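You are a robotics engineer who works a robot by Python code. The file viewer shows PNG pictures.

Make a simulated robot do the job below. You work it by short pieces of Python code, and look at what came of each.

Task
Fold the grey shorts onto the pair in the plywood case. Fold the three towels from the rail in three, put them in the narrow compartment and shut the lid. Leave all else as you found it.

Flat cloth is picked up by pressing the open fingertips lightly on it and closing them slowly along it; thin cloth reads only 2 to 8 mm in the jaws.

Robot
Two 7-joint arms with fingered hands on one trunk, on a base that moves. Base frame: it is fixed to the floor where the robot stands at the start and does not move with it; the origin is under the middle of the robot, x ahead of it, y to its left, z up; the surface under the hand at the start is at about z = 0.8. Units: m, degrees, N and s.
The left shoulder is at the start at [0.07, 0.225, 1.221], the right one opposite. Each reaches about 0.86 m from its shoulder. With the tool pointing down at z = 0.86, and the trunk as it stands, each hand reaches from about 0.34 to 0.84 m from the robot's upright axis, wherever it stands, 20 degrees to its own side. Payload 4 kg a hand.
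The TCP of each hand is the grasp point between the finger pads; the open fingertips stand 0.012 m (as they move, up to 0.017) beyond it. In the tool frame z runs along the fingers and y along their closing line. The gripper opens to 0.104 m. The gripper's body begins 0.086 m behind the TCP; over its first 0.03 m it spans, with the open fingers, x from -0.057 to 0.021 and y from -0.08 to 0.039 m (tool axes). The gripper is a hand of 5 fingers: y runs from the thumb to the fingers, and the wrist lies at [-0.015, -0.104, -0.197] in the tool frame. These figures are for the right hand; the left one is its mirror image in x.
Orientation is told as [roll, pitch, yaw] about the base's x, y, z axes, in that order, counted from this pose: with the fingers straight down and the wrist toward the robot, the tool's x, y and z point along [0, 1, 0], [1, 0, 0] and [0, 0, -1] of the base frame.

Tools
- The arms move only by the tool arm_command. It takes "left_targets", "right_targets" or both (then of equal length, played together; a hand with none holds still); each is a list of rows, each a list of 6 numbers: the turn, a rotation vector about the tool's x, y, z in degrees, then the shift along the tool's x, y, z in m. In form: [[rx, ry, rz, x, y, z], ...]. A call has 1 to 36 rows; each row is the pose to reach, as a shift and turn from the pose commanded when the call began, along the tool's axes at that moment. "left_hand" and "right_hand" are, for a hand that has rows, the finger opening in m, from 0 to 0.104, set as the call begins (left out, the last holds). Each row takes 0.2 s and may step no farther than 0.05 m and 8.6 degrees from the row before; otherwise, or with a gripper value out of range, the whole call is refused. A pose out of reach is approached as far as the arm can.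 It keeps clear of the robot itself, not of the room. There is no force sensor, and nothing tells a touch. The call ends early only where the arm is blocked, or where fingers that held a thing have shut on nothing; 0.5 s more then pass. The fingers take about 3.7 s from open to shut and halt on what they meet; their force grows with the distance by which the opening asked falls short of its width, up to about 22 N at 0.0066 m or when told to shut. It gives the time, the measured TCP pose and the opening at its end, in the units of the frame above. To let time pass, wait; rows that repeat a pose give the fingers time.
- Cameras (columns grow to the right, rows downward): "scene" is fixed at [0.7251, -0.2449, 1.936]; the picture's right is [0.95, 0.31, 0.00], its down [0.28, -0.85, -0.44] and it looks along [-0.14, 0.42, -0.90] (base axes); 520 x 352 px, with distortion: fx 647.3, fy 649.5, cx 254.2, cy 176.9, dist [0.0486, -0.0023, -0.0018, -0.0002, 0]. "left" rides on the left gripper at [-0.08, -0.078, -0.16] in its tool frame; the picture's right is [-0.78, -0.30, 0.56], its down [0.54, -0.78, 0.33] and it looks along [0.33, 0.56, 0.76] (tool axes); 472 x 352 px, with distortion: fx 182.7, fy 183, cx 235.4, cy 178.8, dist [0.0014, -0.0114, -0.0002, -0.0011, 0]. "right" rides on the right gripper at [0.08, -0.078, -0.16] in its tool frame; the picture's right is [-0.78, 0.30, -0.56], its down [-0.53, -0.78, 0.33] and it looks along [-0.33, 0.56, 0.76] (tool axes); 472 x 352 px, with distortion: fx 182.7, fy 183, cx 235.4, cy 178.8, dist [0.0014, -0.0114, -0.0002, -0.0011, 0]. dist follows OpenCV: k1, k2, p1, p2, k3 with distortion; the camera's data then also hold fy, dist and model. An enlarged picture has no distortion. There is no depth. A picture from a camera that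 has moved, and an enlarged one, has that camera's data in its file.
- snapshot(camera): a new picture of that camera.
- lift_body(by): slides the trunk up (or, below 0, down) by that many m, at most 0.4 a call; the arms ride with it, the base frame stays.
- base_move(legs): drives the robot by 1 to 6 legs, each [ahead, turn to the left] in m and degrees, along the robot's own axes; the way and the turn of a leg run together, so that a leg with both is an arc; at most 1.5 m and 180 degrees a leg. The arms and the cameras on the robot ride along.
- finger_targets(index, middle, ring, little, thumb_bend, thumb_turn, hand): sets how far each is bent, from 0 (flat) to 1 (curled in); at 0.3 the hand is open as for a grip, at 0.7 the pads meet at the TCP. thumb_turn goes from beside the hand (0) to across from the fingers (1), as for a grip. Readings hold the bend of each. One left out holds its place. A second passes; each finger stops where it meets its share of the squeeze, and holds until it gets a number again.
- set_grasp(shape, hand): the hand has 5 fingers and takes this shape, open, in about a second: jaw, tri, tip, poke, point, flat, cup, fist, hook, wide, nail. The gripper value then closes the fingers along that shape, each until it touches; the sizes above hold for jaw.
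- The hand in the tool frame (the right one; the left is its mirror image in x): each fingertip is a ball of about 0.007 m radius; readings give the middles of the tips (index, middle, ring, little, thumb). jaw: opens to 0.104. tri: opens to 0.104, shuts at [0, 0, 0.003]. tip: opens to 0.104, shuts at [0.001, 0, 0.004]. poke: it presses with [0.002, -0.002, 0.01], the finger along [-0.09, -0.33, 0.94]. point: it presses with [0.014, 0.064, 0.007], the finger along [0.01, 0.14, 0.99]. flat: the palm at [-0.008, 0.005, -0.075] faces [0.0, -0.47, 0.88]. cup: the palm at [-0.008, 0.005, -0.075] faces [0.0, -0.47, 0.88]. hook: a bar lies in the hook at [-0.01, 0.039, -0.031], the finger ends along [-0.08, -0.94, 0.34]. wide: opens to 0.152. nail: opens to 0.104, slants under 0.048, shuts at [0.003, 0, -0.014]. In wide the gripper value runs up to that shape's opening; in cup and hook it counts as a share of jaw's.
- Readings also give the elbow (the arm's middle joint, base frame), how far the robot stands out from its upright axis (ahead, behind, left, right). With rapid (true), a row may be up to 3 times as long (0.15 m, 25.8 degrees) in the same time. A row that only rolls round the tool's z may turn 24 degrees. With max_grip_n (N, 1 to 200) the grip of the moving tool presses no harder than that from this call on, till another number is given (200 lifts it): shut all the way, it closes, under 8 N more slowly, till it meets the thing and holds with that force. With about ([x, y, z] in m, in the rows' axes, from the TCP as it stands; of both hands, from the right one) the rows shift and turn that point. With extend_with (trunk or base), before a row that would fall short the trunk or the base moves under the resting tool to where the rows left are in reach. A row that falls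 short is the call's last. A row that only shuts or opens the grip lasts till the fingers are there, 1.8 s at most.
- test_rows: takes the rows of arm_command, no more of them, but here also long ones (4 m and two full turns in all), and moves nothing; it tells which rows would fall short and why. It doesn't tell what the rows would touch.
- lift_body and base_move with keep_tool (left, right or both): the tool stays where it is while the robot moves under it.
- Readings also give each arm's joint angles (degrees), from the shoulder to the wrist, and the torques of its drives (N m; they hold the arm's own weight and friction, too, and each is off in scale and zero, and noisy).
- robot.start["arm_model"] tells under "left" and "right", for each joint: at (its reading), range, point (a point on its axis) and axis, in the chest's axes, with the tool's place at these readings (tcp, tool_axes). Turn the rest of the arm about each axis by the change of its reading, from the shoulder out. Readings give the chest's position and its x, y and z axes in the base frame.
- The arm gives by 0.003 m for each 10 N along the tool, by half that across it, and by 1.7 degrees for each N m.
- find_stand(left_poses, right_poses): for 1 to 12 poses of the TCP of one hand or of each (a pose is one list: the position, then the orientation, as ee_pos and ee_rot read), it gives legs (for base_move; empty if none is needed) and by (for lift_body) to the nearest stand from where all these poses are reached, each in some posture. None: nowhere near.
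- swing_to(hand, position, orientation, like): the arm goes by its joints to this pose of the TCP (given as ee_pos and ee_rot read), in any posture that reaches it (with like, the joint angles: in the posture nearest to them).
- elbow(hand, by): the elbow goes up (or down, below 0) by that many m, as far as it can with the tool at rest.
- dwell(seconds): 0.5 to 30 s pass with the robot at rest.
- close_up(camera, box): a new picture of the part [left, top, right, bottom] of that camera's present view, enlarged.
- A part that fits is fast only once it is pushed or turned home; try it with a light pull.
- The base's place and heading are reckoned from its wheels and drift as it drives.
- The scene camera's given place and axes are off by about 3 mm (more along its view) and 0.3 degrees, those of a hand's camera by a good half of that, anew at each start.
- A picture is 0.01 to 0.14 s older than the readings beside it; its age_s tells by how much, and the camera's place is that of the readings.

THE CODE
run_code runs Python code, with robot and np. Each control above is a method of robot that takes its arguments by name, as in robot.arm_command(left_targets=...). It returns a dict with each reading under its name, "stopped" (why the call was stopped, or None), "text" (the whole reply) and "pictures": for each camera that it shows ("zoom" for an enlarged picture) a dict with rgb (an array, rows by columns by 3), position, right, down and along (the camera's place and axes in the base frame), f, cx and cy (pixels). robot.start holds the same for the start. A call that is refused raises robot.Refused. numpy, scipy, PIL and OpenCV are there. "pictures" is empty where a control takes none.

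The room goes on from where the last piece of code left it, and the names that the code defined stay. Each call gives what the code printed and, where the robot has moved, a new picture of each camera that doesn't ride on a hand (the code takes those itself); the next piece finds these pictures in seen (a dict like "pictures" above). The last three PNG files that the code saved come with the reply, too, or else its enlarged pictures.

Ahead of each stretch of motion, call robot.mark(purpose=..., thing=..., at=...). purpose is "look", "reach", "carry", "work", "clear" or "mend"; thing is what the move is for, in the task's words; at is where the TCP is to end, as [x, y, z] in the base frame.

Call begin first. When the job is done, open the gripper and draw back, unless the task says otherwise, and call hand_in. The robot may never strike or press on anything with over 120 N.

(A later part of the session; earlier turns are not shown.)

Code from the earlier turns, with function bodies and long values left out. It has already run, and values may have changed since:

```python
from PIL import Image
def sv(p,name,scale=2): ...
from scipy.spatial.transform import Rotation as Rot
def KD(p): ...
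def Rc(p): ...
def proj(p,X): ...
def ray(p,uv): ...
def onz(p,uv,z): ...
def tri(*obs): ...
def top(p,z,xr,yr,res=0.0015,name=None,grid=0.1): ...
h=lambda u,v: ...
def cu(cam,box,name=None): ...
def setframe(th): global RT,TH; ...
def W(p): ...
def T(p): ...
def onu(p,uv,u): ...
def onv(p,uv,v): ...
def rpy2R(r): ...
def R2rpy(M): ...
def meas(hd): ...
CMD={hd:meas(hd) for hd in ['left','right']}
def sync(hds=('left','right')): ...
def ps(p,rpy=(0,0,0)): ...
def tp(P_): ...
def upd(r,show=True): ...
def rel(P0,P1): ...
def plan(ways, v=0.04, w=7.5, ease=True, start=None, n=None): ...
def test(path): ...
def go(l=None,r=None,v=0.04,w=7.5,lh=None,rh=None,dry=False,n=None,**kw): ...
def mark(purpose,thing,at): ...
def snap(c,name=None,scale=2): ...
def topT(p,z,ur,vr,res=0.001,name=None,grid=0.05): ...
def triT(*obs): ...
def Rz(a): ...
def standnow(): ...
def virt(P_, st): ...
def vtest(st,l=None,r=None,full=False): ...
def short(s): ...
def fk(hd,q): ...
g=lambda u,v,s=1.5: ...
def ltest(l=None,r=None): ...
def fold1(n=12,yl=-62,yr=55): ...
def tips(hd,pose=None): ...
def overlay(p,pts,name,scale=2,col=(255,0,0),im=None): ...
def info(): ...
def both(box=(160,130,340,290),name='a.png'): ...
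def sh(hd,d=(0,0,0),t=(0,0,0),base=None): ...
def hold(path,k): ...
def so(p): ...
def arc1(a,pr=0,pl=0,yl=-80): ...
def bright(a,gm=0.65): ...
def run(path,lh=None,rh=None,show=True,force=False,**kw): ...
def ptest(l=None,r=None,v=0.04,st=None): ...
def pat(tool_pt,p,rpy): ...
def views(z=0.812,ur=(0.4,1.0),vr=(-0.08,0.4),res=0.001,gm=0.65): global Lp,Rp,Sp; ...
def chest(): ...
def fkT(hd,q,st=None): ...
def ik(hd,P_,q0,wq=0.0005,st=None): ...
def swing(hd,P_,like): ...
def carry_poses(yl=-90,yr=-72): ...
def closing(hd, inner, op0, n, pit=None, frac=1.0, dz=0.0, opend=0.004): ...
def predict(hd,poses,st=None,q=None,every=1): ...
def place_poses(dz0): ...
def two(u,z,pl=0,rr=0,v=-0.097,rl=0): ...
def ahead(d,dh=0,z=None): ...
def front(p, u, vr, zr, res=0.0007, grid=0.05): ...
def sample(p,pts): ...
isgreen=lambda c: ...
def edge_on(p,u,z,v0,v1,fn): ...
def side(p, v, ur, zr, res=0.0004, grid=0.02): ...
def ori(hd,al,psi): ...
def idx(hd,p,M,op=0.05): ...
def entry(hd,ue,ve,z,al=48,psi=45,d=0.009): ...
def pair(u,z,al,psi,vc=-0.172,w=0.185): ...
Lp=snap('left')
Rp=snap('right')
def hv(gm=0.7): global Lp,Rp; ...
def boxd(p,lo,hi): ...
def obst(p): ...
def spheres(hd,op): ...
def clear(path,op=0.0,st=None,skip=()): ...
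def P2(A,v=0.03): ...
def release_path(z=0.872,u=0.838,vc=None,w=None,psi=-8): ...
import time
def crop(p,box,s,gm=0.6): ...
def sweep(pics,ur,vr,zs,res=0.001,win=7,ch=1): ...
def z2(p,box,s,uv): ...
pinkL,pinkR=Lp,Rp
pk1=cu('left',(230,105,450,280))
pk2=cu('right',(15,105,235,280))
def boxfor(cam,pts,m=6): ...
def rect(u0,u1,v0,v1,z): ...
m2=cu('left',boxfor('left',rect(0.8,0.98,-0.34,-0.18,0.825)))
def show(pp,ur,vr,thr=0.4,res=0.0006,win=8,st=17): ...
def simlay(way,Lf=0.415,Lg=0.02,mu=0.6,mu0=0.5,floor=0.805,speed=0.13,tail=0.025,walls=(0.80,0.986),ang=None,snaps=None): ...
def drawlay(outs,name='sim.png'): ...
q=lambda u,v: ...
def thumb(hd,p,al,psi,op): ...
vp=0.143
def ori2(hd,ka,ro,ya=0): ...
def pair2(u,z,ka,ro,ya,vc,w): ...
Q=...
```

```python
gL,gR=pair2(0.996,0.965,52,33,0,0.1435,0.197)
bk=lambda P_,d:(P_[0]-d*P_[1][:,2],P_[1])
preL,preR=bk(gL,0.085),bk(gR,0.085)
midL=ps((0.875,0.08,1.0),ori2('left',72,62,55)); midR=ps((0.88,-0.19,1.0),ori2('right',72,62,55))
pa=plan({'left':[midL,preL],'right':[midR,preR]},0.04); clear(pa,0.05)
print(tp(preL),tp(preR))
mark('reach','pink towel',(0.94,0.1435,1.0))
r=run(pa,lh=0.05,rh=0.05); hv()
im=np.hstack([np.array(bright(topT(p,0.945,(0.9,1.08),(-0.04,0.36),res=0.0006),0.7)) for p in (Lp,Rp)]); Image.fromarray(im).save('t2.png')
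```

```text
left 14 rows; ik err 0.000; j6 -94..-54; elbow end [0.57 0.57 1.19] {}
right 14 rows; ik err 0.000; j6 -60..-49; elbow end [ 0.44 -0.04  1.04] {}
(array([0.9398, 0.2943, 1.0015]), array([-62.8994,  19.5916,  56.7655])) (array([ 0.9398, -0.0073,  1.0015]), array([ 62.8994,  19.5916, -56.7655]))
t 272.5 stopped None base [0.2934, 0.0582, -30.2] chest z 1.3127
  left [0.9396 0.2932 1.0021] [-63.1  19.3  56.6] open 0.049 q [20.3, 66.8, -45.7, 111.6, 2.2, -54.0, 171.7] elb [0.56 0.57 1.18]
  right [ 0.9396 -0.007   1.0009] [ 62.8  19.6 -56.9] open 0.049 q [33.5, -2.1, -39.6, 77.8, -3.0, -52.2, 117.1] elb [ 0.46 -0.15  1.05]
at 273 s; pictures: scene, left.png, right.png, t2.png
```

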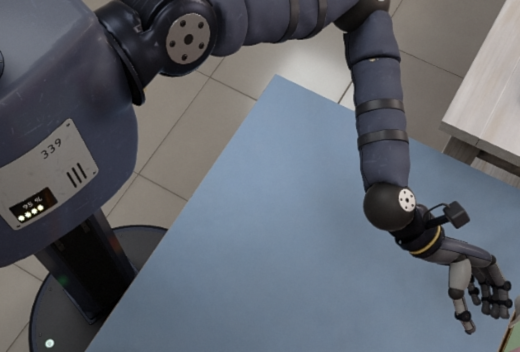

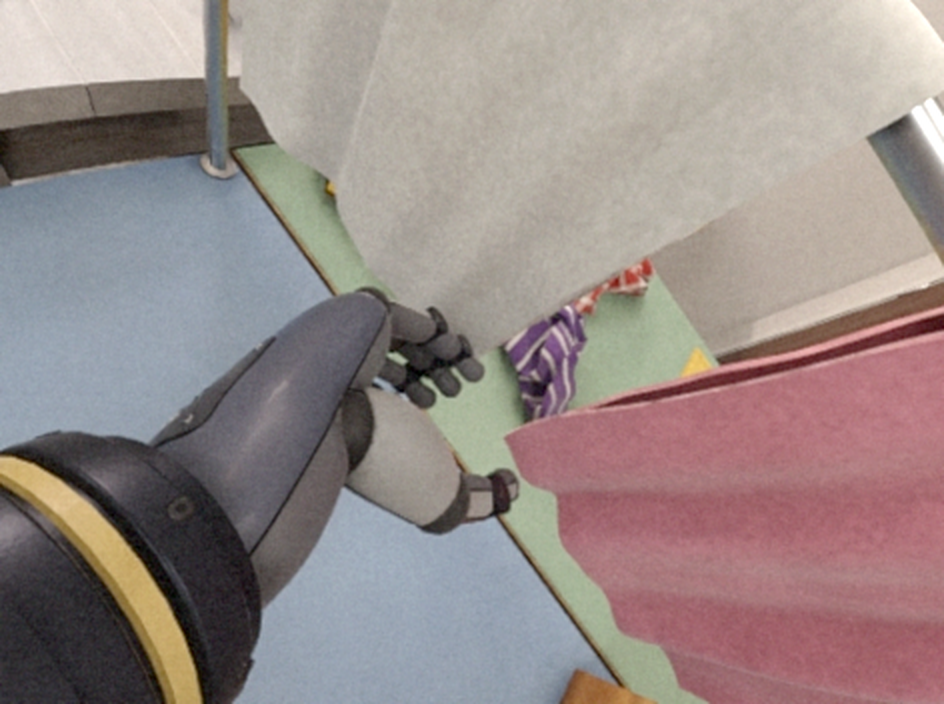

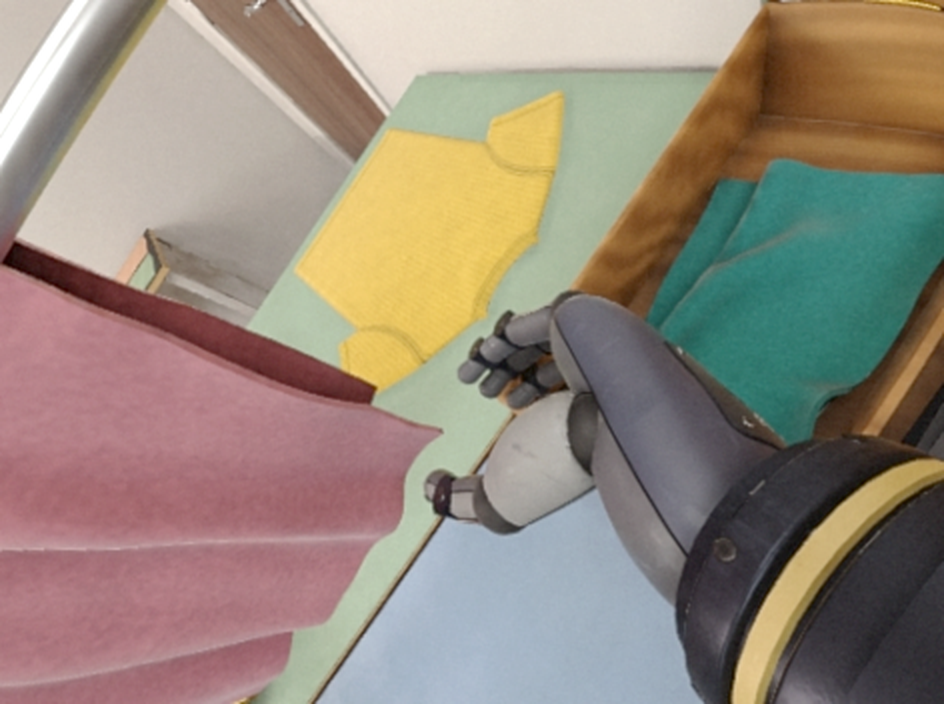

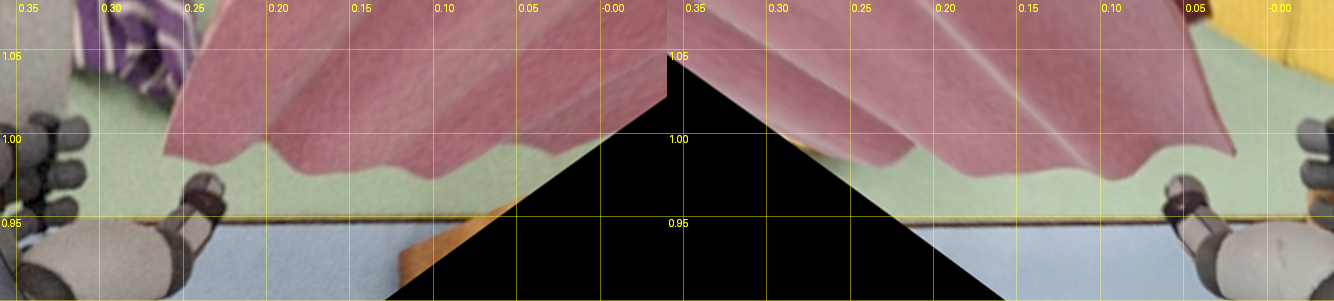

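```python
cl=triT((Lp,h(503,437)),(pk2,h(302,662))); cr=triT((Rp,h(442,431)),(pk1,h(608,648))); print(cl,cr)
gL=ps((0.989,cl[0][1]-0.021,cl[0][2]+0.019),ori2('left',52,33)); gR=ps((0.997,cr[0][1]+0.021,cr[0][2]+0.019),ori2('right',52,33))
pa=plan({'left':[gL],'right':[gR]},0.02); clear(pa,0.05); print(ptest([gL],[gR]))
for hd,g in (('left',gL),('right',gR)): print(hd,T(tips(hd,g)).round(3).tolist())
```

```text
(array([0.9882, 0.2625, 0.9452]), [array([ 0.4, -0.1]), array([-0.4,  0.9])]) (array([0.9902, 0.0207, 0.9419]), [array([-0.2, -0. ]), array([0.2, 0.3])])
left 6 rows; ik err 0.000; j6 -54..-53; elbow end [0.6  0.51 1.13] {}
right 6 rows; ik err 0.000; j6 -51..-38; elbow end [ 0.51 -0.1   1.09] {'hand left wall': (0.01, 5, 13), 'hand far wall': (0.013, 5, 13)}
OK
left [[1.012, 0.265, 0.957], [1.002, 0.264, 0.943], [0.991, 0.268, 0.93], [0.976, 0.276, 0.922], [0.974, 0.213, 0.973]]
right [[1.019, 0.019, 0.954], [1.01, 0.02, 0.939], [1.0, 0.016, 0.926], [0.984, 0.008, 0.92], [0.982, 0.07, 0.971]]
at 273 s; pictures: scene
```

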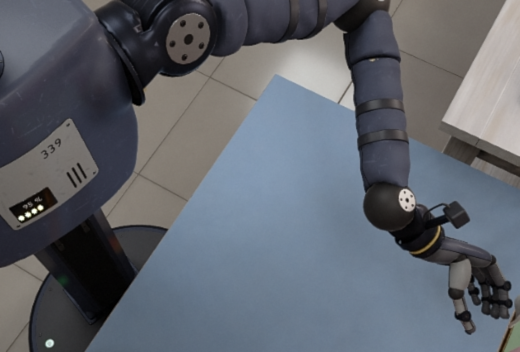

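```python
gL=ps((0.990,0.2405,0.967),ori2('left',52,33)); gR=ps((0.997,0.0425,0.965),ori2('right',52,33))
mark('reach','pink towel',(0.994,0.1415,0.966))
r=go(l=[gL],r=[gR],v=0.02)
a=cu('left',(180,140,320,280)); b=cu('right',(150,140,290,280))
Image.fromarray(np.hstack([np.array(bright(p['rgb'],0.7).resize((700,520))) for p in (a,b)])).save('a.png')
```

```text
t 274.3 stopped None base [0.2934, 0.0582, -30.2] chest z 1.313
  left [0.9895 0.2395 0.9674] [-63.1  19.3  56.6] open 0.049 q [18.2, 43.5, -31.3, 97.0, -0.9, -53.3, 150.9] elb [0.57 0.49 1.08]
  right [0.9964 0.0426 0.965 ] [ 62.8  19.5 -56.9] open 0.049 q [48.9, -7.9, -58.9, 49.9, -1.8, -39.6, 138.5] elb [ 0.53 -0.14  1.11]
at 275 s; pictures: scene, a.png
```

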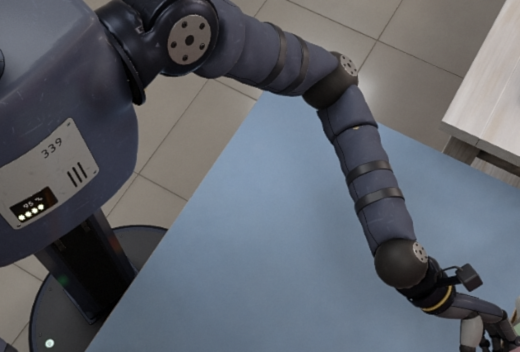

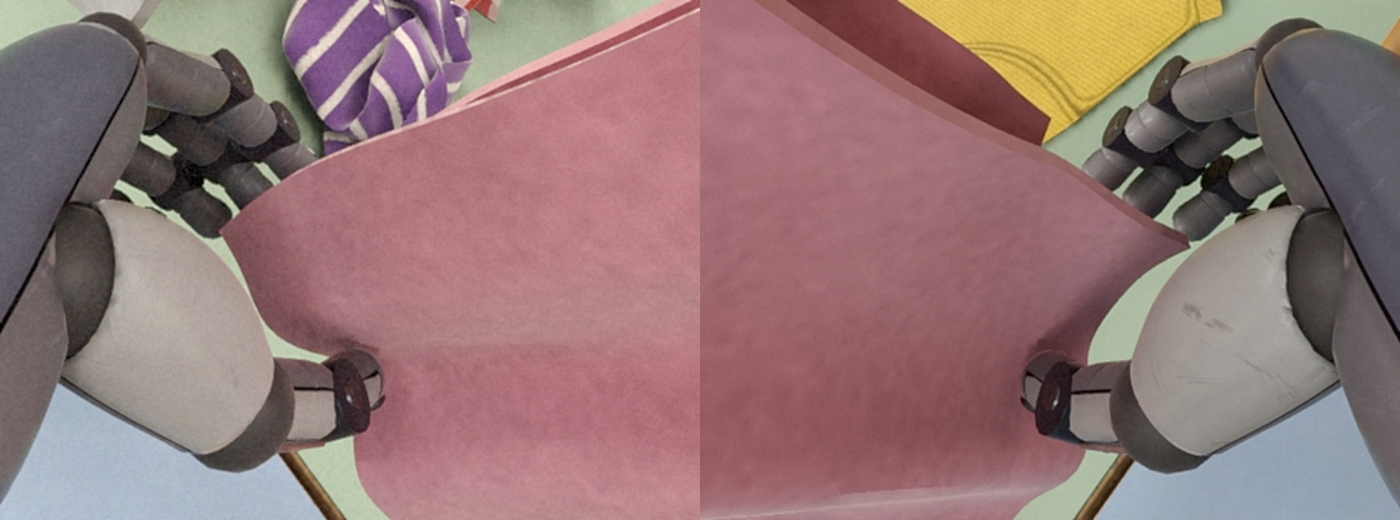

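```python
r=run({hd:[CMD[hd]] for hd in ('left','right')},lh=0,rh=0,show=False); info()
vp=0.1415
X=[pair2(0.95,0.985,52,32,0,vp,0.206),pair2(0.905,1.04,52,29,0,vp,0.216)]
mark('carry','pink towel',(0.905,vp,1.04))
r=run(P2(X,0.025)); hv()
```

```text
left tips z [0.9717 0.9538 0.9448 0.9359 0.9704] bend [0.69, 0.71, 0.72, 0.72, 0.7, 1.0] tq [10.05, 6.31, 6.33, 5.94, -0.97, 0.46, -0.09] dz [-0.0007 -0.0008  0.0003]
right tips z [0.9671 0.9552 0.9411 0.9336 0.9666] bend [0.7, 0.71, 0.72, 0.72, 0.7, 1.0] tq [16.03, -6.02, 3.05, 4.96, -0.54, 0.84, 0.07] dz [-0.0004  0.0001 -0.0004]
t 279.5 stopped None base [0.2934, 0.0582, -30.2] chest z 1.3128
  left [0.9042 0.2492 1.0407] [-66.2  17.3  55.7] open 0.0 q [2.1, 46.9, -17.7, 122.5, -3.6, -65.3, 149.1] elb [0.51 0.53 1.08]
  right [0.9053 0.034  1.04  ] [ 66.   17.5 -56. ] open 0.0 q [44.6, 8.1, -64.1, 89.3, -2.5, -60.8, 144.4] elb [ 0.49 -0.22  1.08]
at 280 s; pictures: scene, left.png, right.png
```

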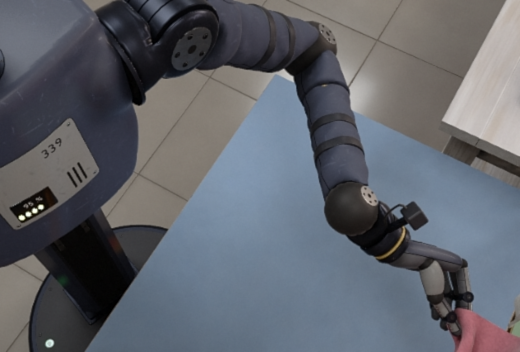

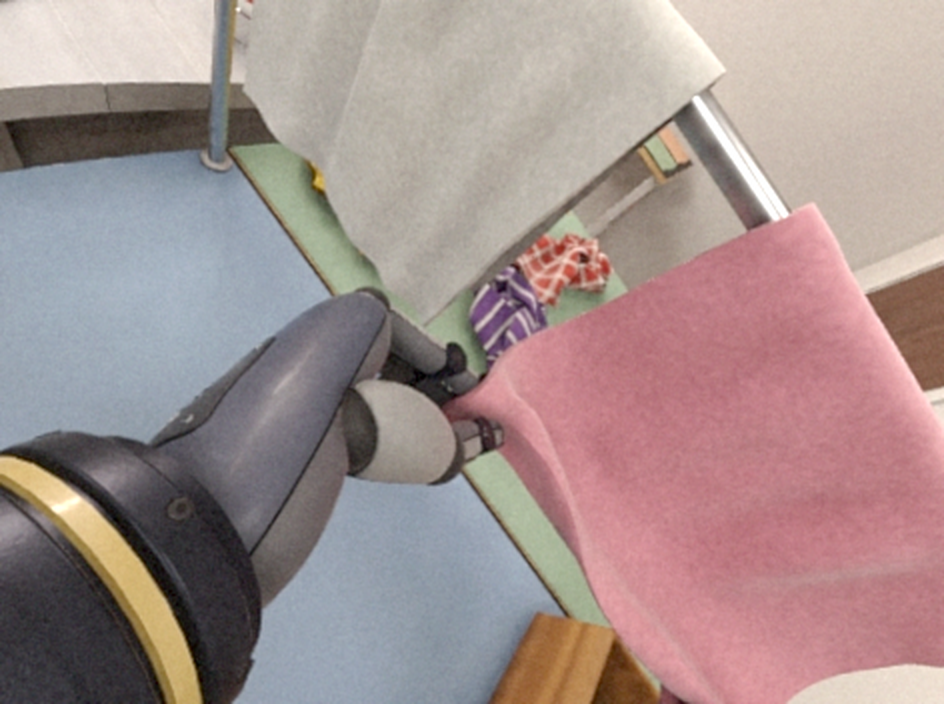

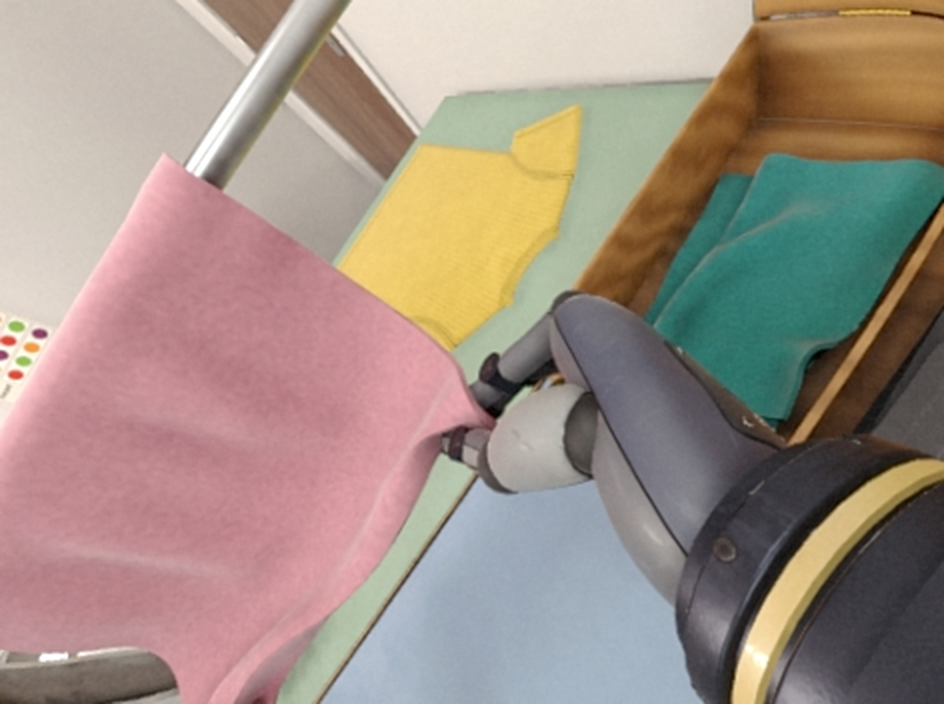

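```python
Wp=0.218
X=[pair2(0.875,1.2,52,18,5,vp,Wp),pair2(0.865,1.40,52,8,10,vp-0.005,Wp),pair2(0.845,1.53,52,5,10,vp-0.02,Wp)]
pa=P2(X,0.035); clear(pa)
mark('carry','pink towel',(0.845,vp-0.02,1.53))
r=run(pa); time.sleep(0.5); hv()
```

```text
left 16 rows; ik err 0.000; j6 -107..-66; elbow end [0.71 0.45 1.28] {}
right 16 rows; ik err 0.000; j6 -83..-62; elbow end [ 0.58 -0.24  1.29] {}
t 283.3 stopped None base [0.2934, 0.0582, -30.2] chest z 1.3141
  left [0.844  0.2288 1.5301] [-86.   -7.   51.4] open 0.0 q [76.8, 44.9, -20.9, 132.2, 20.7, -107.3, 120.7] elb [0.71 0.45 1.28]
  right [0.8461 0.0136 1.5307] [ 85.9  -6.8 -51.4] open 0.0 q [86.3, 8.0, -46.4, 105.5, 15.5, -82.1, 129.4] elb [ 0.57 -0.25  1.31]
at 284 s; pictures: scene, left.png, right.png
```

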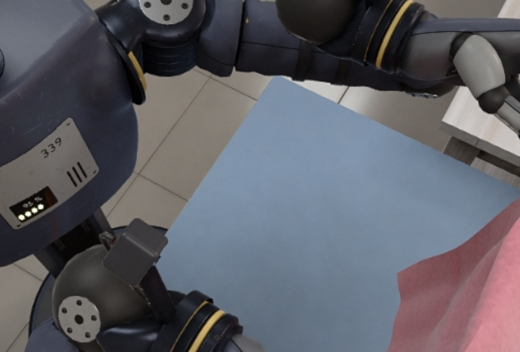

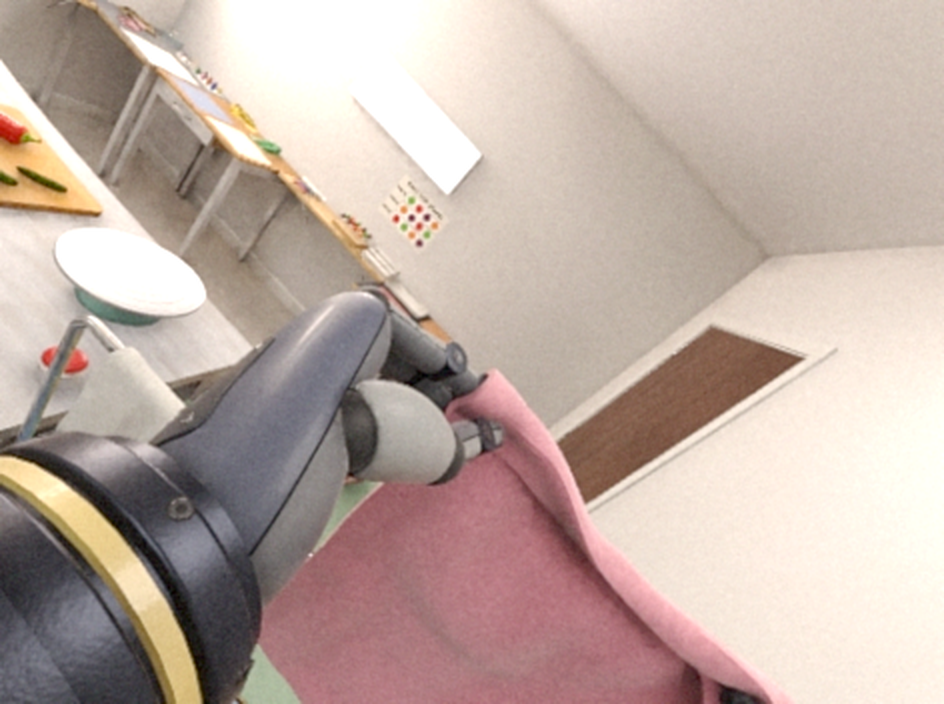

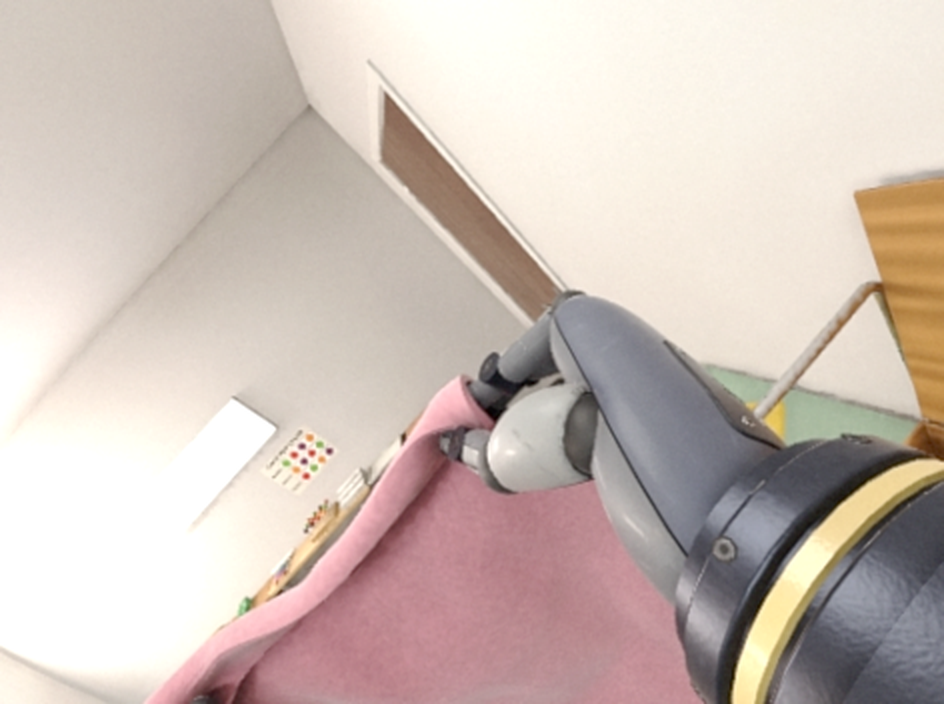

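```python
X=[pair2(0.87,1.45,55,14,15,0.02,Wp)]
pa=P2(X,0.03); clear(pa)
mark('carry','pink towel',(0.92,-0.213,1.30))
r=run(pa)
r=robot.elbow(hand='right',by=-0.11); upd(r)
VP=-0.213
B=[pair2(0.885,1.41,60,26,20,-0.12,Wp),pair2(0.89,1.385,62,33,22,-0.205,Wp),pair2(0.895,1.34,64,42,24,VP,Wp),pair2(0.90,1.30,66,48,25,VP,Wp)]
print(ptest([a_[0] for a_ in B],[a_[1] for a_ in B])); clear(P2(B,0.03))
predict('left',[a_[0] for a_ in B]); predict('right',[a_[1] for a_ in B]);
```

```text
left 6 rows; ik err 0.000; j6 -113..-108; elbow end [0.73 0.38 1.26] {}
right 6 rows; ik err 0.000; j6 -81..-74; elbow end [ 0.53 -0.32  1.26] {}
t 286.6 stopped None base [0.2934, 0.0582, -30.2] chest z 1.312
  left [0.8688 0.1269 1.4509] [-78.6  -6.9  52.9] open 0.0 q [76.3, 32.5, -40.5, 127.9, 4.9, -113.1, 126.1] elb [0.73 0.38 1.26]
  right [ 0.8713 -0.0889  1.4497] [ 78.2  -6.6 -52.8] open 0.0 q [77.2, 22.1, -44.7, 108.1, 22.0, -74.7, 121.6] elb [ 0.53 -0.32  1.26]
t 288.2 stopped None base [0.2934, 0.0582, -30.2] chest z 1.3127
  left [0.8689 0.127  1.4508] [-78.6  -6.9  52.9] open 0.0 q [76.1, 32.6, -40.5, 128.0, 4.8, -113.1, 126.1] elb [0.73 0.38 1.26]
  right [ 0.8715 -0.0891  1.4492] [ 78.1  -6.5 -52.8] open 0.0 q [61.1, -4.5, -17.1, 108.2, 6.0, -82.8, 89.2] elb [ 0.56 -0.18  1.17]
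OK
left 12 rows; ik err 0.002; j6 -115..-113; elbow end [0.72 0.2  1.34] {}
right 12 rows; ik err 0.000; j6 -87..-83; elbow end [ 0.52 -0.3   1.18] {}
   l [ 0.89 -0.01  1.41] elb [0.74 0.3  1.37] wr [0.67 0.01 1.46] [ 100.   19.  -74.  105.   22. -115.  150.] e0.002
   l [ 0.89 -0.1   1.38] elb [0.72 0.21 1.37] wr [ 0.68 -0.08  1.46] [ 100.    4.  -76.   85.   24. -113.  149.] e0.000
   l [ 0.89 -0.1   1.34] elb [0.72 0.2  1.36] wr [ 0.7  -0.1   1.44] [  97.    2.  -75.   81.   28. -113.  147.] e0.000
   l [ 0.9 -0.1  1.3] elb [0.72 0.2  1.34] wr [ 0.71 -0.1   1.42] [  94.    1.  -75.   78.   30. -113.  146.] e0.000
   r [ 0.88 -0.23  1.41] elb [ 0.54 -0.25  1.18] wr [ 0.67 -0.25  1.46] [ 62.   8.  -8. 100.  19. -83.  76.] e0.000
   r [ 0.89 -0.31  1.38] elb [ 0.52 -0.29  1.19] wr [ 0.68 -0.33  1.46] [ 64.  15.  -4.  90.  25. -83.  67.] e0.000
   r [ 0.89 -0.32  1.34] elb [ 0.52 -0.3   1.19] wr [ 0.7  -0.33  1.44] [ 64.  16.  -7.  87.  24. -86.  65.] e0.000
   r [ 0.9  -0.32  1.3 ] elb [ 0.52 -0.29  1.18] wr [ 0.71 -0.32  1.42] [ 62.  16.  -9.  85.  22. -87.  64.] e0.000
at 288 s; pictures: scene
```

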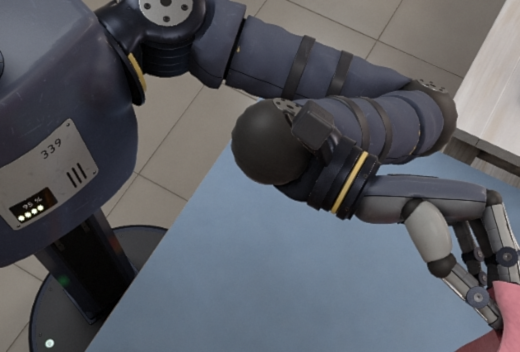

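```python
r=run(P2(B,0.026)); time.sleep(1.5); hv()
```

```text
t 294.3 stopped None base [0.2934, 0.0582, -30.2] chest z 1.3126
  left [ 0.899  -0.1046  1.3007] [-47.4  -0.6  56. ] open 0.0 q [93.8, 1.0, -75.1, 77.8, 29.7, -112.8, 146.3] elb [0.72 0.19 1.34]
  right [ 0.8998 -0.3213  1.3004] [ 47.1  -0.4 -56.3] open 0.0 q [64.7, 25.1, -20.9, 85.4, 31.1, -82.8, 73.5] elb [ 0.5  -0.33  1.2 ]
at 296 s; pictures: scene, left.png, right.png
```

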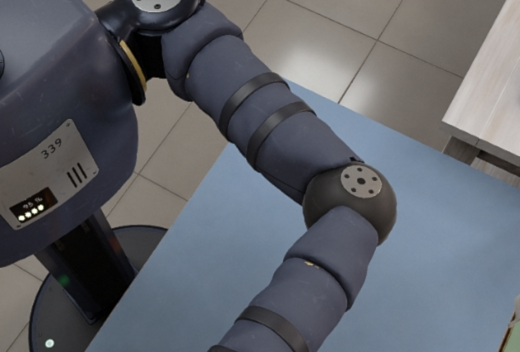

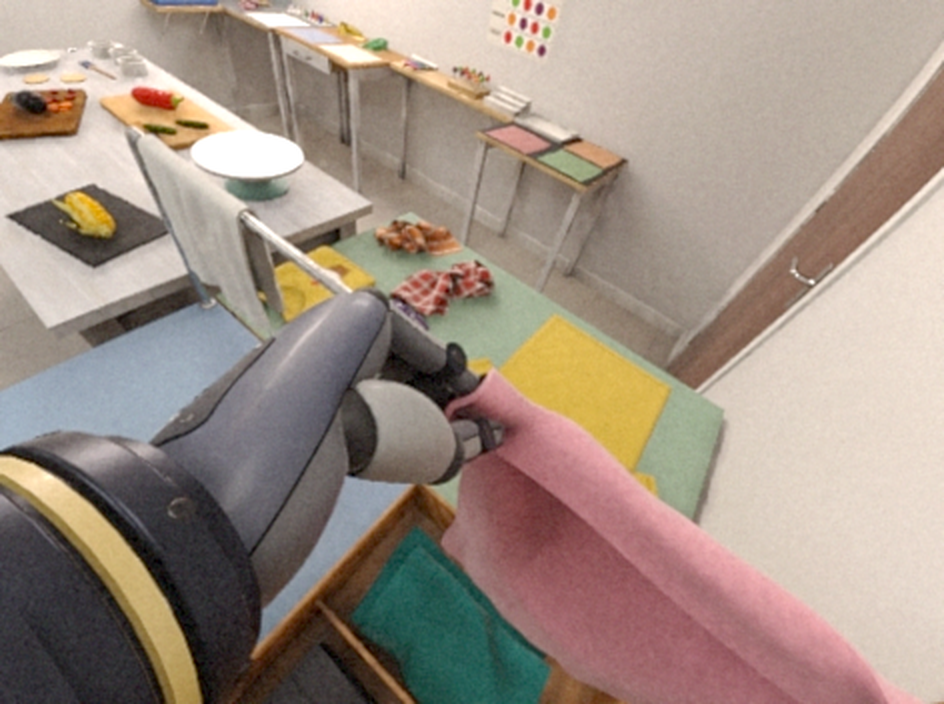

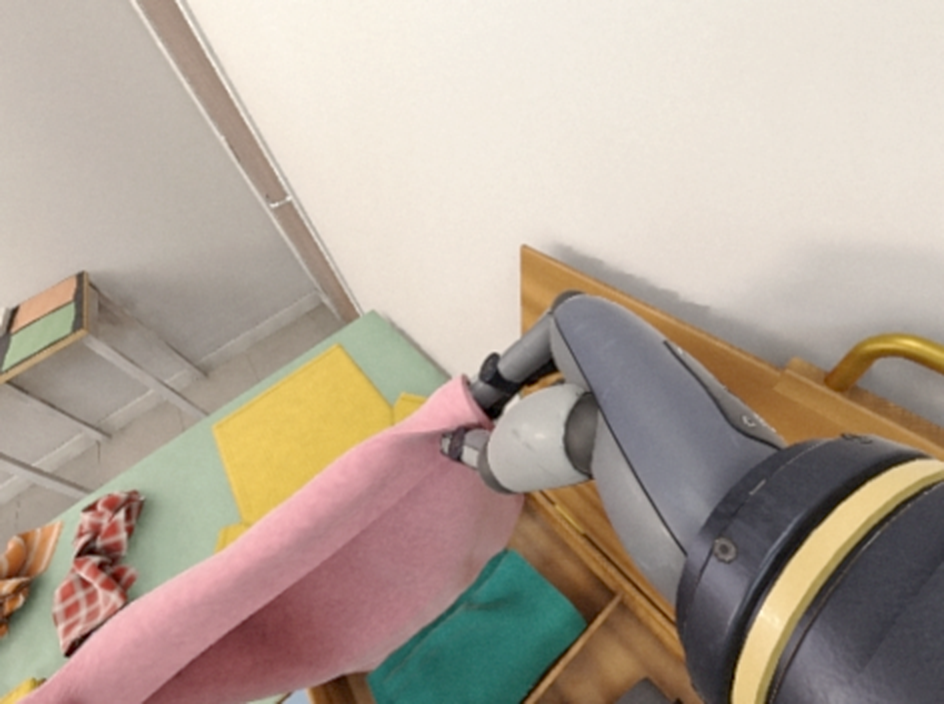

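```python
print(T(Lp['position']),T(Rp['position']))
a=cu('left',(190,235,340,352)); b=cu('right',(130,235,280,352))
for n,p in (('a',a),('b',b)): bright(p['rgb'],0.7).resize((944,704),Image.BICUBIC).save(n+'.png')
im=np.hstack([np.array(bright(topT(p,0.88,(0.78,1.05),(-0.42,0.0),res=0.0007),0.7)) for p in (Lp,Rp)]); Image.fromarray(im).save('t2.png')
handle_pic=cu('right',(370,140,472,240))
```

```text
[ 0.8016 -0.1342  1.4669] [ 0.8034 -0.2909  1.4675]
at 297 s; pictures: a.png, b.png, t2.png
```

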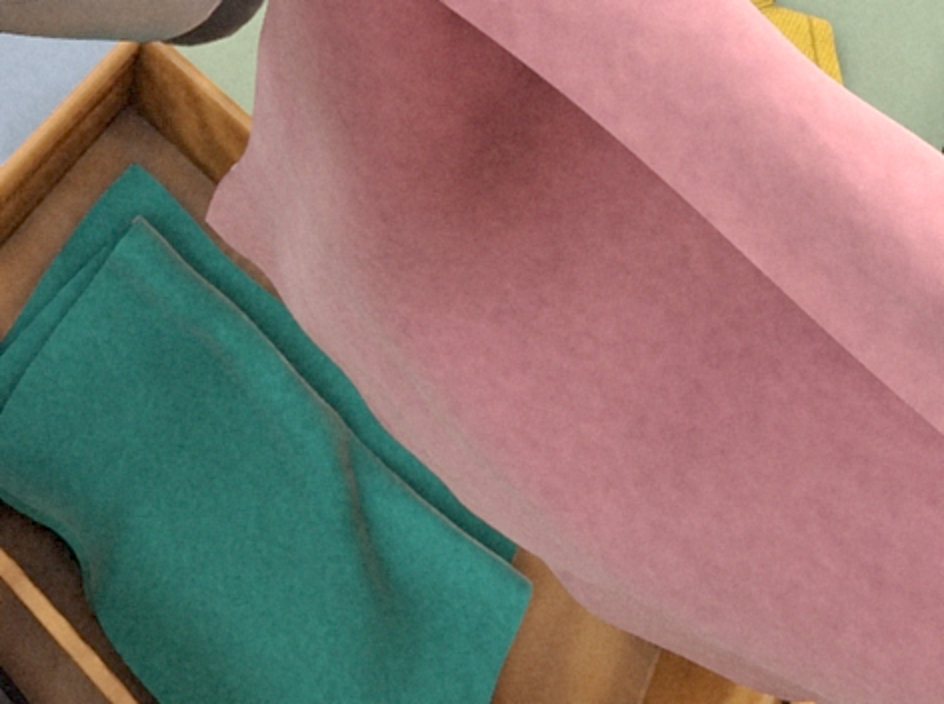

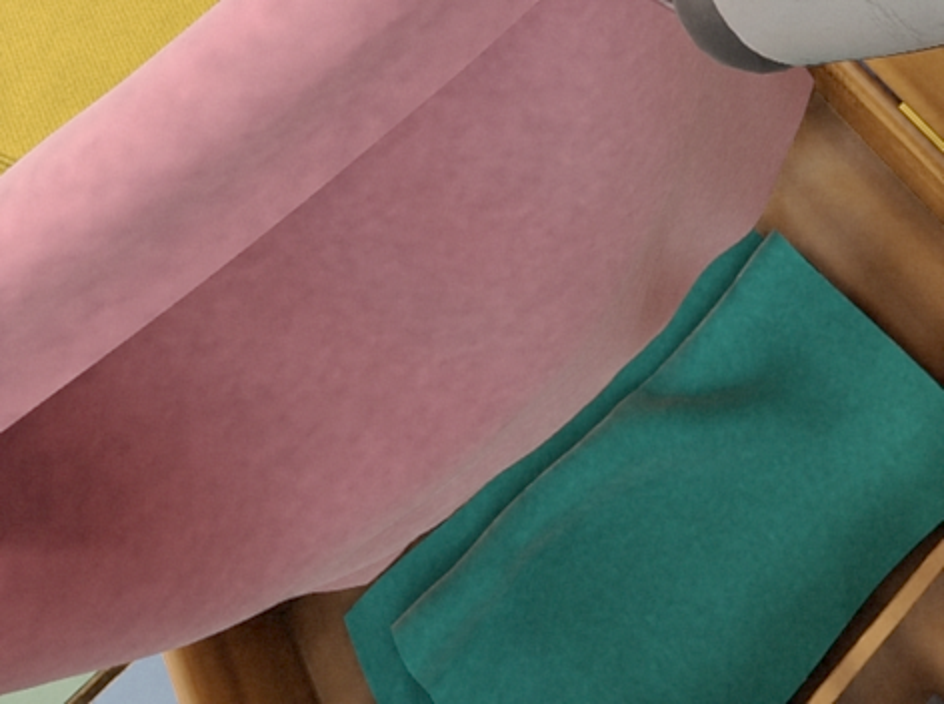

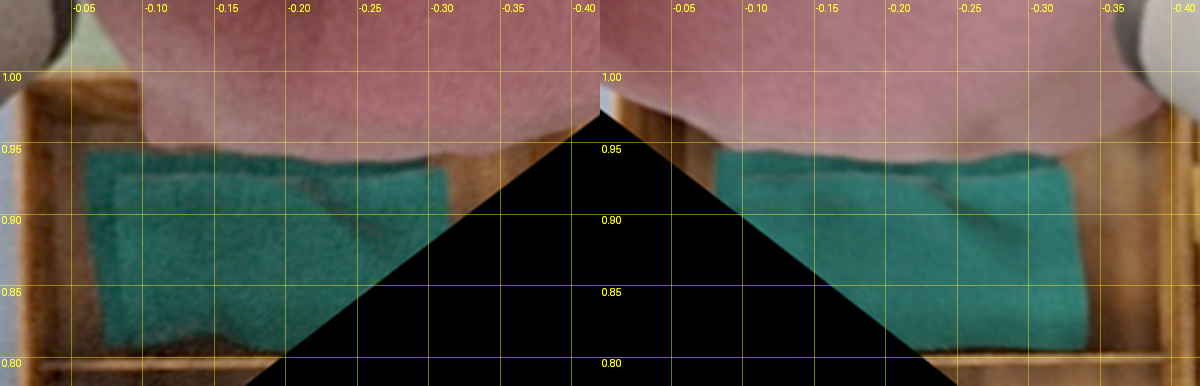

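```python
print(a['rgb'].shape)
print('left',triT((a,h(207,220)),(b,h(363,586))))
print('right',triT((a,h(590,612)),(b,h(757,228))))
print('notch',triT((a,h(540,556)),(b,h(703,270))))
for z in (0.87,0.89,0.91):
    print(z,T(onz(a,np.array([h(207,220),h(590,612)]),z)).round(3).tolist(),T(onz(b,np.array([h(363,586),h(757,228)]),z)).round(3).tolist())
im=np.hstack([np.array(bright(topT(p,1.305,(0.86,0.98),(-0.36,-0.06),res=0.0005,grid=0.02),0.7)) for p in (Lp,Rp)]); Image.fromarray(im).save('t2.png')
```

```text
(351, 472, 3)
left (array([ 0.9348, -0.1099,  0.9305]), [array([-0.5,  0.6]), array([-0.4, -0.8])])
right (array([ 0.9259, -0.3183,  0.9391]), [array([-0.7,  1.4]), array([-0.9, -1. ])])
notch (array([ 0.9249, -0.289 ,  0.9541]), [array([-0.3,  0.6]), array([-0.4, -0.5])])
0.87 [[0.951, -0.107, 0.87], [0.943, -0.342, 0.87]] [[0.949, -0.09, 0.87], [0.941, -0.322, 0.87]]
0.89 [[0.946, -0.108, 0.89], [0.939, -0.336, 0.89]] [[0.944, -0.096, 0.89], [0.936, -0.321, 0.89]]
0.91 [[0.941, -0.109, 0.91], [0.934, -0.329, 0.91]] [[0.939, -0.103, 0.91], [0.931, -0.32, 0.91]]
at 297 s; pictures: t2.png
```

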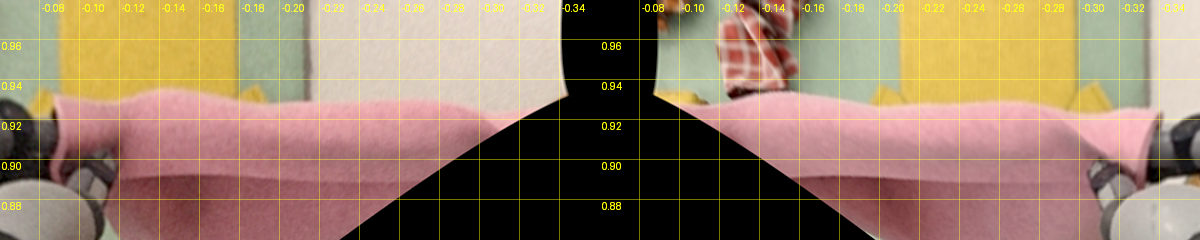

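```python
print('rear end',triT((pk2,h(843,438)),(m2,h(505,247))))
ways=[[(0.975,1.225),(0.965,1.203),(0.945,1.182),(0.90,1.14),(0.84,1.083),(0.89,1.028),(0.94,0.968),(0.965,0.93)],
[(0.975,1.225),(0.965,1.203),(0.945,1.182),(0.90,1.14),(0.84,1.078),(0.89,1.022),(0.94,0.96),(0.965,0.922)]]
drawlay([simlay(w_,Lf=0.37,Lg=0.017,floor=0.823) for w_ in ways],'sim.png')
S=[pair2(0.945,1.222,68,48,25,VP,Wp)]
C1=[pair2(0.935,1.198,68,48,25,VP,Wp),pair2(0.915,1.178,68,48,26,VP,Wp),pair2(0.87,1.137,69,47,28,VP,Wp),pair2(0.81,1.081,70,46,30,VP,Wp)]
C2=[pair2(0.86,1.026,71,48,28,VP,Wp),pair2(0.91,0.966,73,52,26,VP,Wp)]
C3=[pair2(0.937,0.928,74,58,24,VP,Wp),pair2(0.915,0.895,75,68,22,VP,Wp),pair2(0.88,0.88,75,78,20,VP,Wp),pair2(0.85,0.877,75,87,18,VP,Wp)]
X=S+C1+C2+C3
print(ptest([a_[0] for a_ in X],[a_[1] for a_ in X])); clear(P2(X,0.02))
predict('left',[a_[0] for a_ in X]); predict('right',[a_[1] for a_ in X]);
```

```text
rear end (array([1.007 , 0.0143, 1.0041]), [array([-1. , -0.4]), array([0.6, 0.1])])
end [0.977 0.826] turns [(np.float64(0.965), 0.94), (np.float64(0.834), 0.39)]
end [0.977 0.826] turns [(np.float64(0.965), 0.97), (np.float64(0.965), 0.94), (np.float64(0.828), 0.42)]
OK
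left 31 rows; ik err 0.010; j6 -115..-78; elbow end [0.64 0.11 1.18] {'hand left wall': (0.009, 27, 14), 'hand divider': (0.005, 30, 12)}
right 31 rows; ik err 0.000; j6 -80..-46; elbow end [ 0.48 -0.25  1.1 ] {'hand right wall': (0.015, 27, 14), 'hand divider': (0.005, 30, 12), 'hand lid': (0.021, 24, 15)}
   l [ 0.94 -0.1   1.22] elb [0.72 0.19 1.3 ] wr [ 0.76 -0.11  1.34] [  87.    1.  -80.   70.   26. -104.  148.] e0.000
   l [ 0.94 -0.1   1.2 ] elb [0.72 0.2  1.29] wr [ 0.75 -0.11  1.32] [  85.    1.  -82.   73.   24. -104.  150.] e0.000
   l [ 0.92 -0.1   1.18] elb [0.72 0.2  1.28] wr [ 0.73 -0.11  1.3 ] [  83.    2.  -83.   77.   23. -106.  153.] e0.000
   l [ 0.87 -0.1   1.14] elb [0.72 0.2  1.25] wr [ 0.68 -0.11  1.25] [  79.    1.  -87.   84.   20. -112.  158.] e0.000
   l [ 0.81 -0.1   1.08] elb [0.71 0.18 1.25] wr [ 0.62 -0.11  1.19] [  79.   -2. -100.   89.   26. -115.  172.] e0.010
   l [ 0.86 -0.1   1.03] elb [0.7  0.18 1.22] wr [ 0.67 -0.12  1.14] [  75.   -3. -102.   76.   25. -104.  171.] e0.000
   l [ 0.91 -0.1   0.97] elb [0.68 0.16 1.2 ] wr [ 0.73 -0.13  1.1 ] [  71.   -7. -102.   56.   26.  -91.  166.] e0.000
   l [ 0.94 -0.1   0.93] elb [0.66 0.13 1.19] wr [ 0.78 -0.14  1.08] [ 68. -12. -99.  36.  30. -81. 158.] e0.001
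   l [ 0.91 -0.1   0.9 ] elb [0.64 0.11 1.18] wr [ 0.79 -0.14  1.07] [ 66. -17. -95.  26.  36. -78. 150.] e0.001
   l [ 0.88 -0.1   0.88] elb [0.64 0.11 1.18] wr [ 0.79 -0.14  1.08] [ 65. -17. -90.  26.  42. -82. 145.] e0.000
   l [ 0.85 -0.1   0.88] elb [0.64 0.11 1.18] wr [ 0.79 -0.14  1.09] [ 65. -17. -86.  25.  48. -86. 141.] e0.000
   r [ 0.94 -0.32  1.22] elb [ 0.5  -0.31  1.17] wr [ 0.76 -0.31  1.34] [ 60.  22. -24.  77.  25. -70.  73.] e0.000
   r [ 0.94 -0.32  1.2 ] elb [ 0.48 -0.32  1.16] wr [ 0.75 -0.31  1.32] [ 56.  23. -24.  80.  25. -69.  74.] e0.000
   r [ 0.92 -0.32  1.18] elb [ 0.46 -0.32  1.14] wr [ 0.73 -0.31  1.3 ] [ 51.  25. -23.  86.  25. -68.  74.] e0.000
   r [ 0.87 -0.32  1.14] elb [ 0.41 -0.33  1.1 ] wr [ 0.68 -0.31  1.25] [ 39.  30. -21.  97.  24. -64.  76.] e0.000
   r [ 0.81 -0.32  1.08] elb [ 0.33 -0.33  1.07] wr [ 0.61 -0.31  1.19] [ 23.  36. -17. 107.  21. -57.  78.] e0.000
   r [ 0.86 -0.32  1.03] elb [ 0.37 -0.31  1.06] wr [ 0.67 -0.31  1.14] [ 28.  28. -21.  92.  15. -52.  77.] e0.000
   r [ 0.91 -0.32  0.97] elb [ 0.42 -0.28  1.07] wr [ 0.73 -0.3   1.1 ] [ 35.  20. -25.  73.   9. -47.  78.] e0.000
   r [ 0.94 -0.32  0.93] elb [ 0.47 -0.26  1.09] wr [ 0.78 -0.29  1.08] [ 42.  14. -27.  57.   7. -46.  77.] e0.000
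   r [ 0.91 -0.32  0.89] elb [ 0.48 -0.25  1.09] wr [ 0.79 -0.28  1.07] [ 44.  12. -28.  53.   7. -55.  76.] e0.000
   r [ 0.88 -0.32  0.88] elb [ 0.48 -0.25  1.09] wr [ 0.79 -0.28  1.08] [ 44.  13. -29.  54.   8. -66.  74.] e0.000
   r [ 0.85 -0.32  0.88] elb [ 0.48 -0.25  1.1 ] wr [ 0.79 -0.28  1.09] [ 46.  13. -30.  53.   9. -77.  73.] e0.000
at 297 s; pictures: scene, sim.png
```

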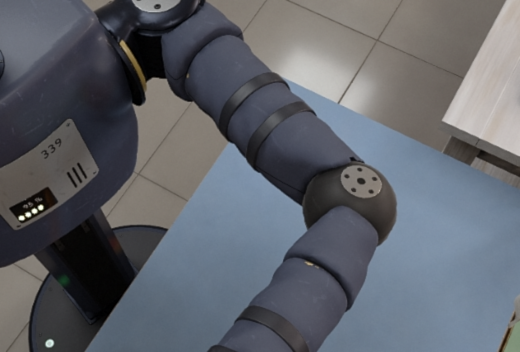

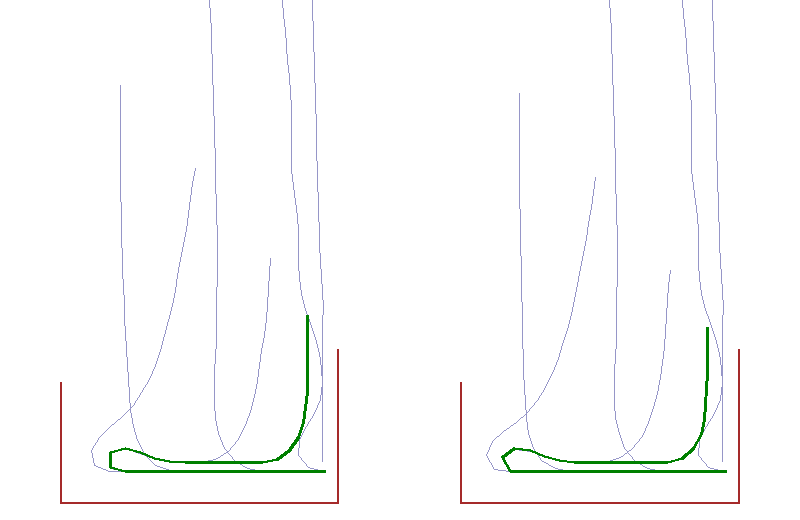

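```python
C1=[pair2(0.935,1.198,68,48,26,VP,Wp),pair2(0.915,1.178,68,48,28,VP,Wp),pair2(0.87,1.137,68,45,33,VP,Wp),pair2(0.81,1.081,68,42,39,VP,Wp)]
mark('work','pink towel',(0.81,VP,1.081))
r=run(hold(P2(S,0.016),2),show=False)
a=cu('left',(190,235,340,352)); b=cu('right',(130,235,280,352))
r=run(P2(C1,[0.012,0.015,0.02,0.02])); hv()
Image.fromarray(np.hstack([np.array(bright(p['rgb'],0.7).resize((700,520))) for p in (a,b)])).save('a.png')
```

```text
t 302.9 stopped None base [0.2934, 0.0582, -30.2] chest z 1.3139
  left [ 0.809  -0.1052  1.0808] [-50.  -15.8  48.6] open 0.0 q [77.2, -1.1, -103.8, 92.0, 15.0, -114.9, 166.3] elb [0.71 0.19 1.24]
  right [ 0.8081 -0.3221  1.0823] [ 49.5 -15.7 -48.5] open 0.0 q [19.2, 39.5, -16.7, 105.7, 24.7, -41.7, 71.6] elb [ 0.3  -0.34  1.08]
at 303 s; pictures: scene, left.png, right.png, a.png
```

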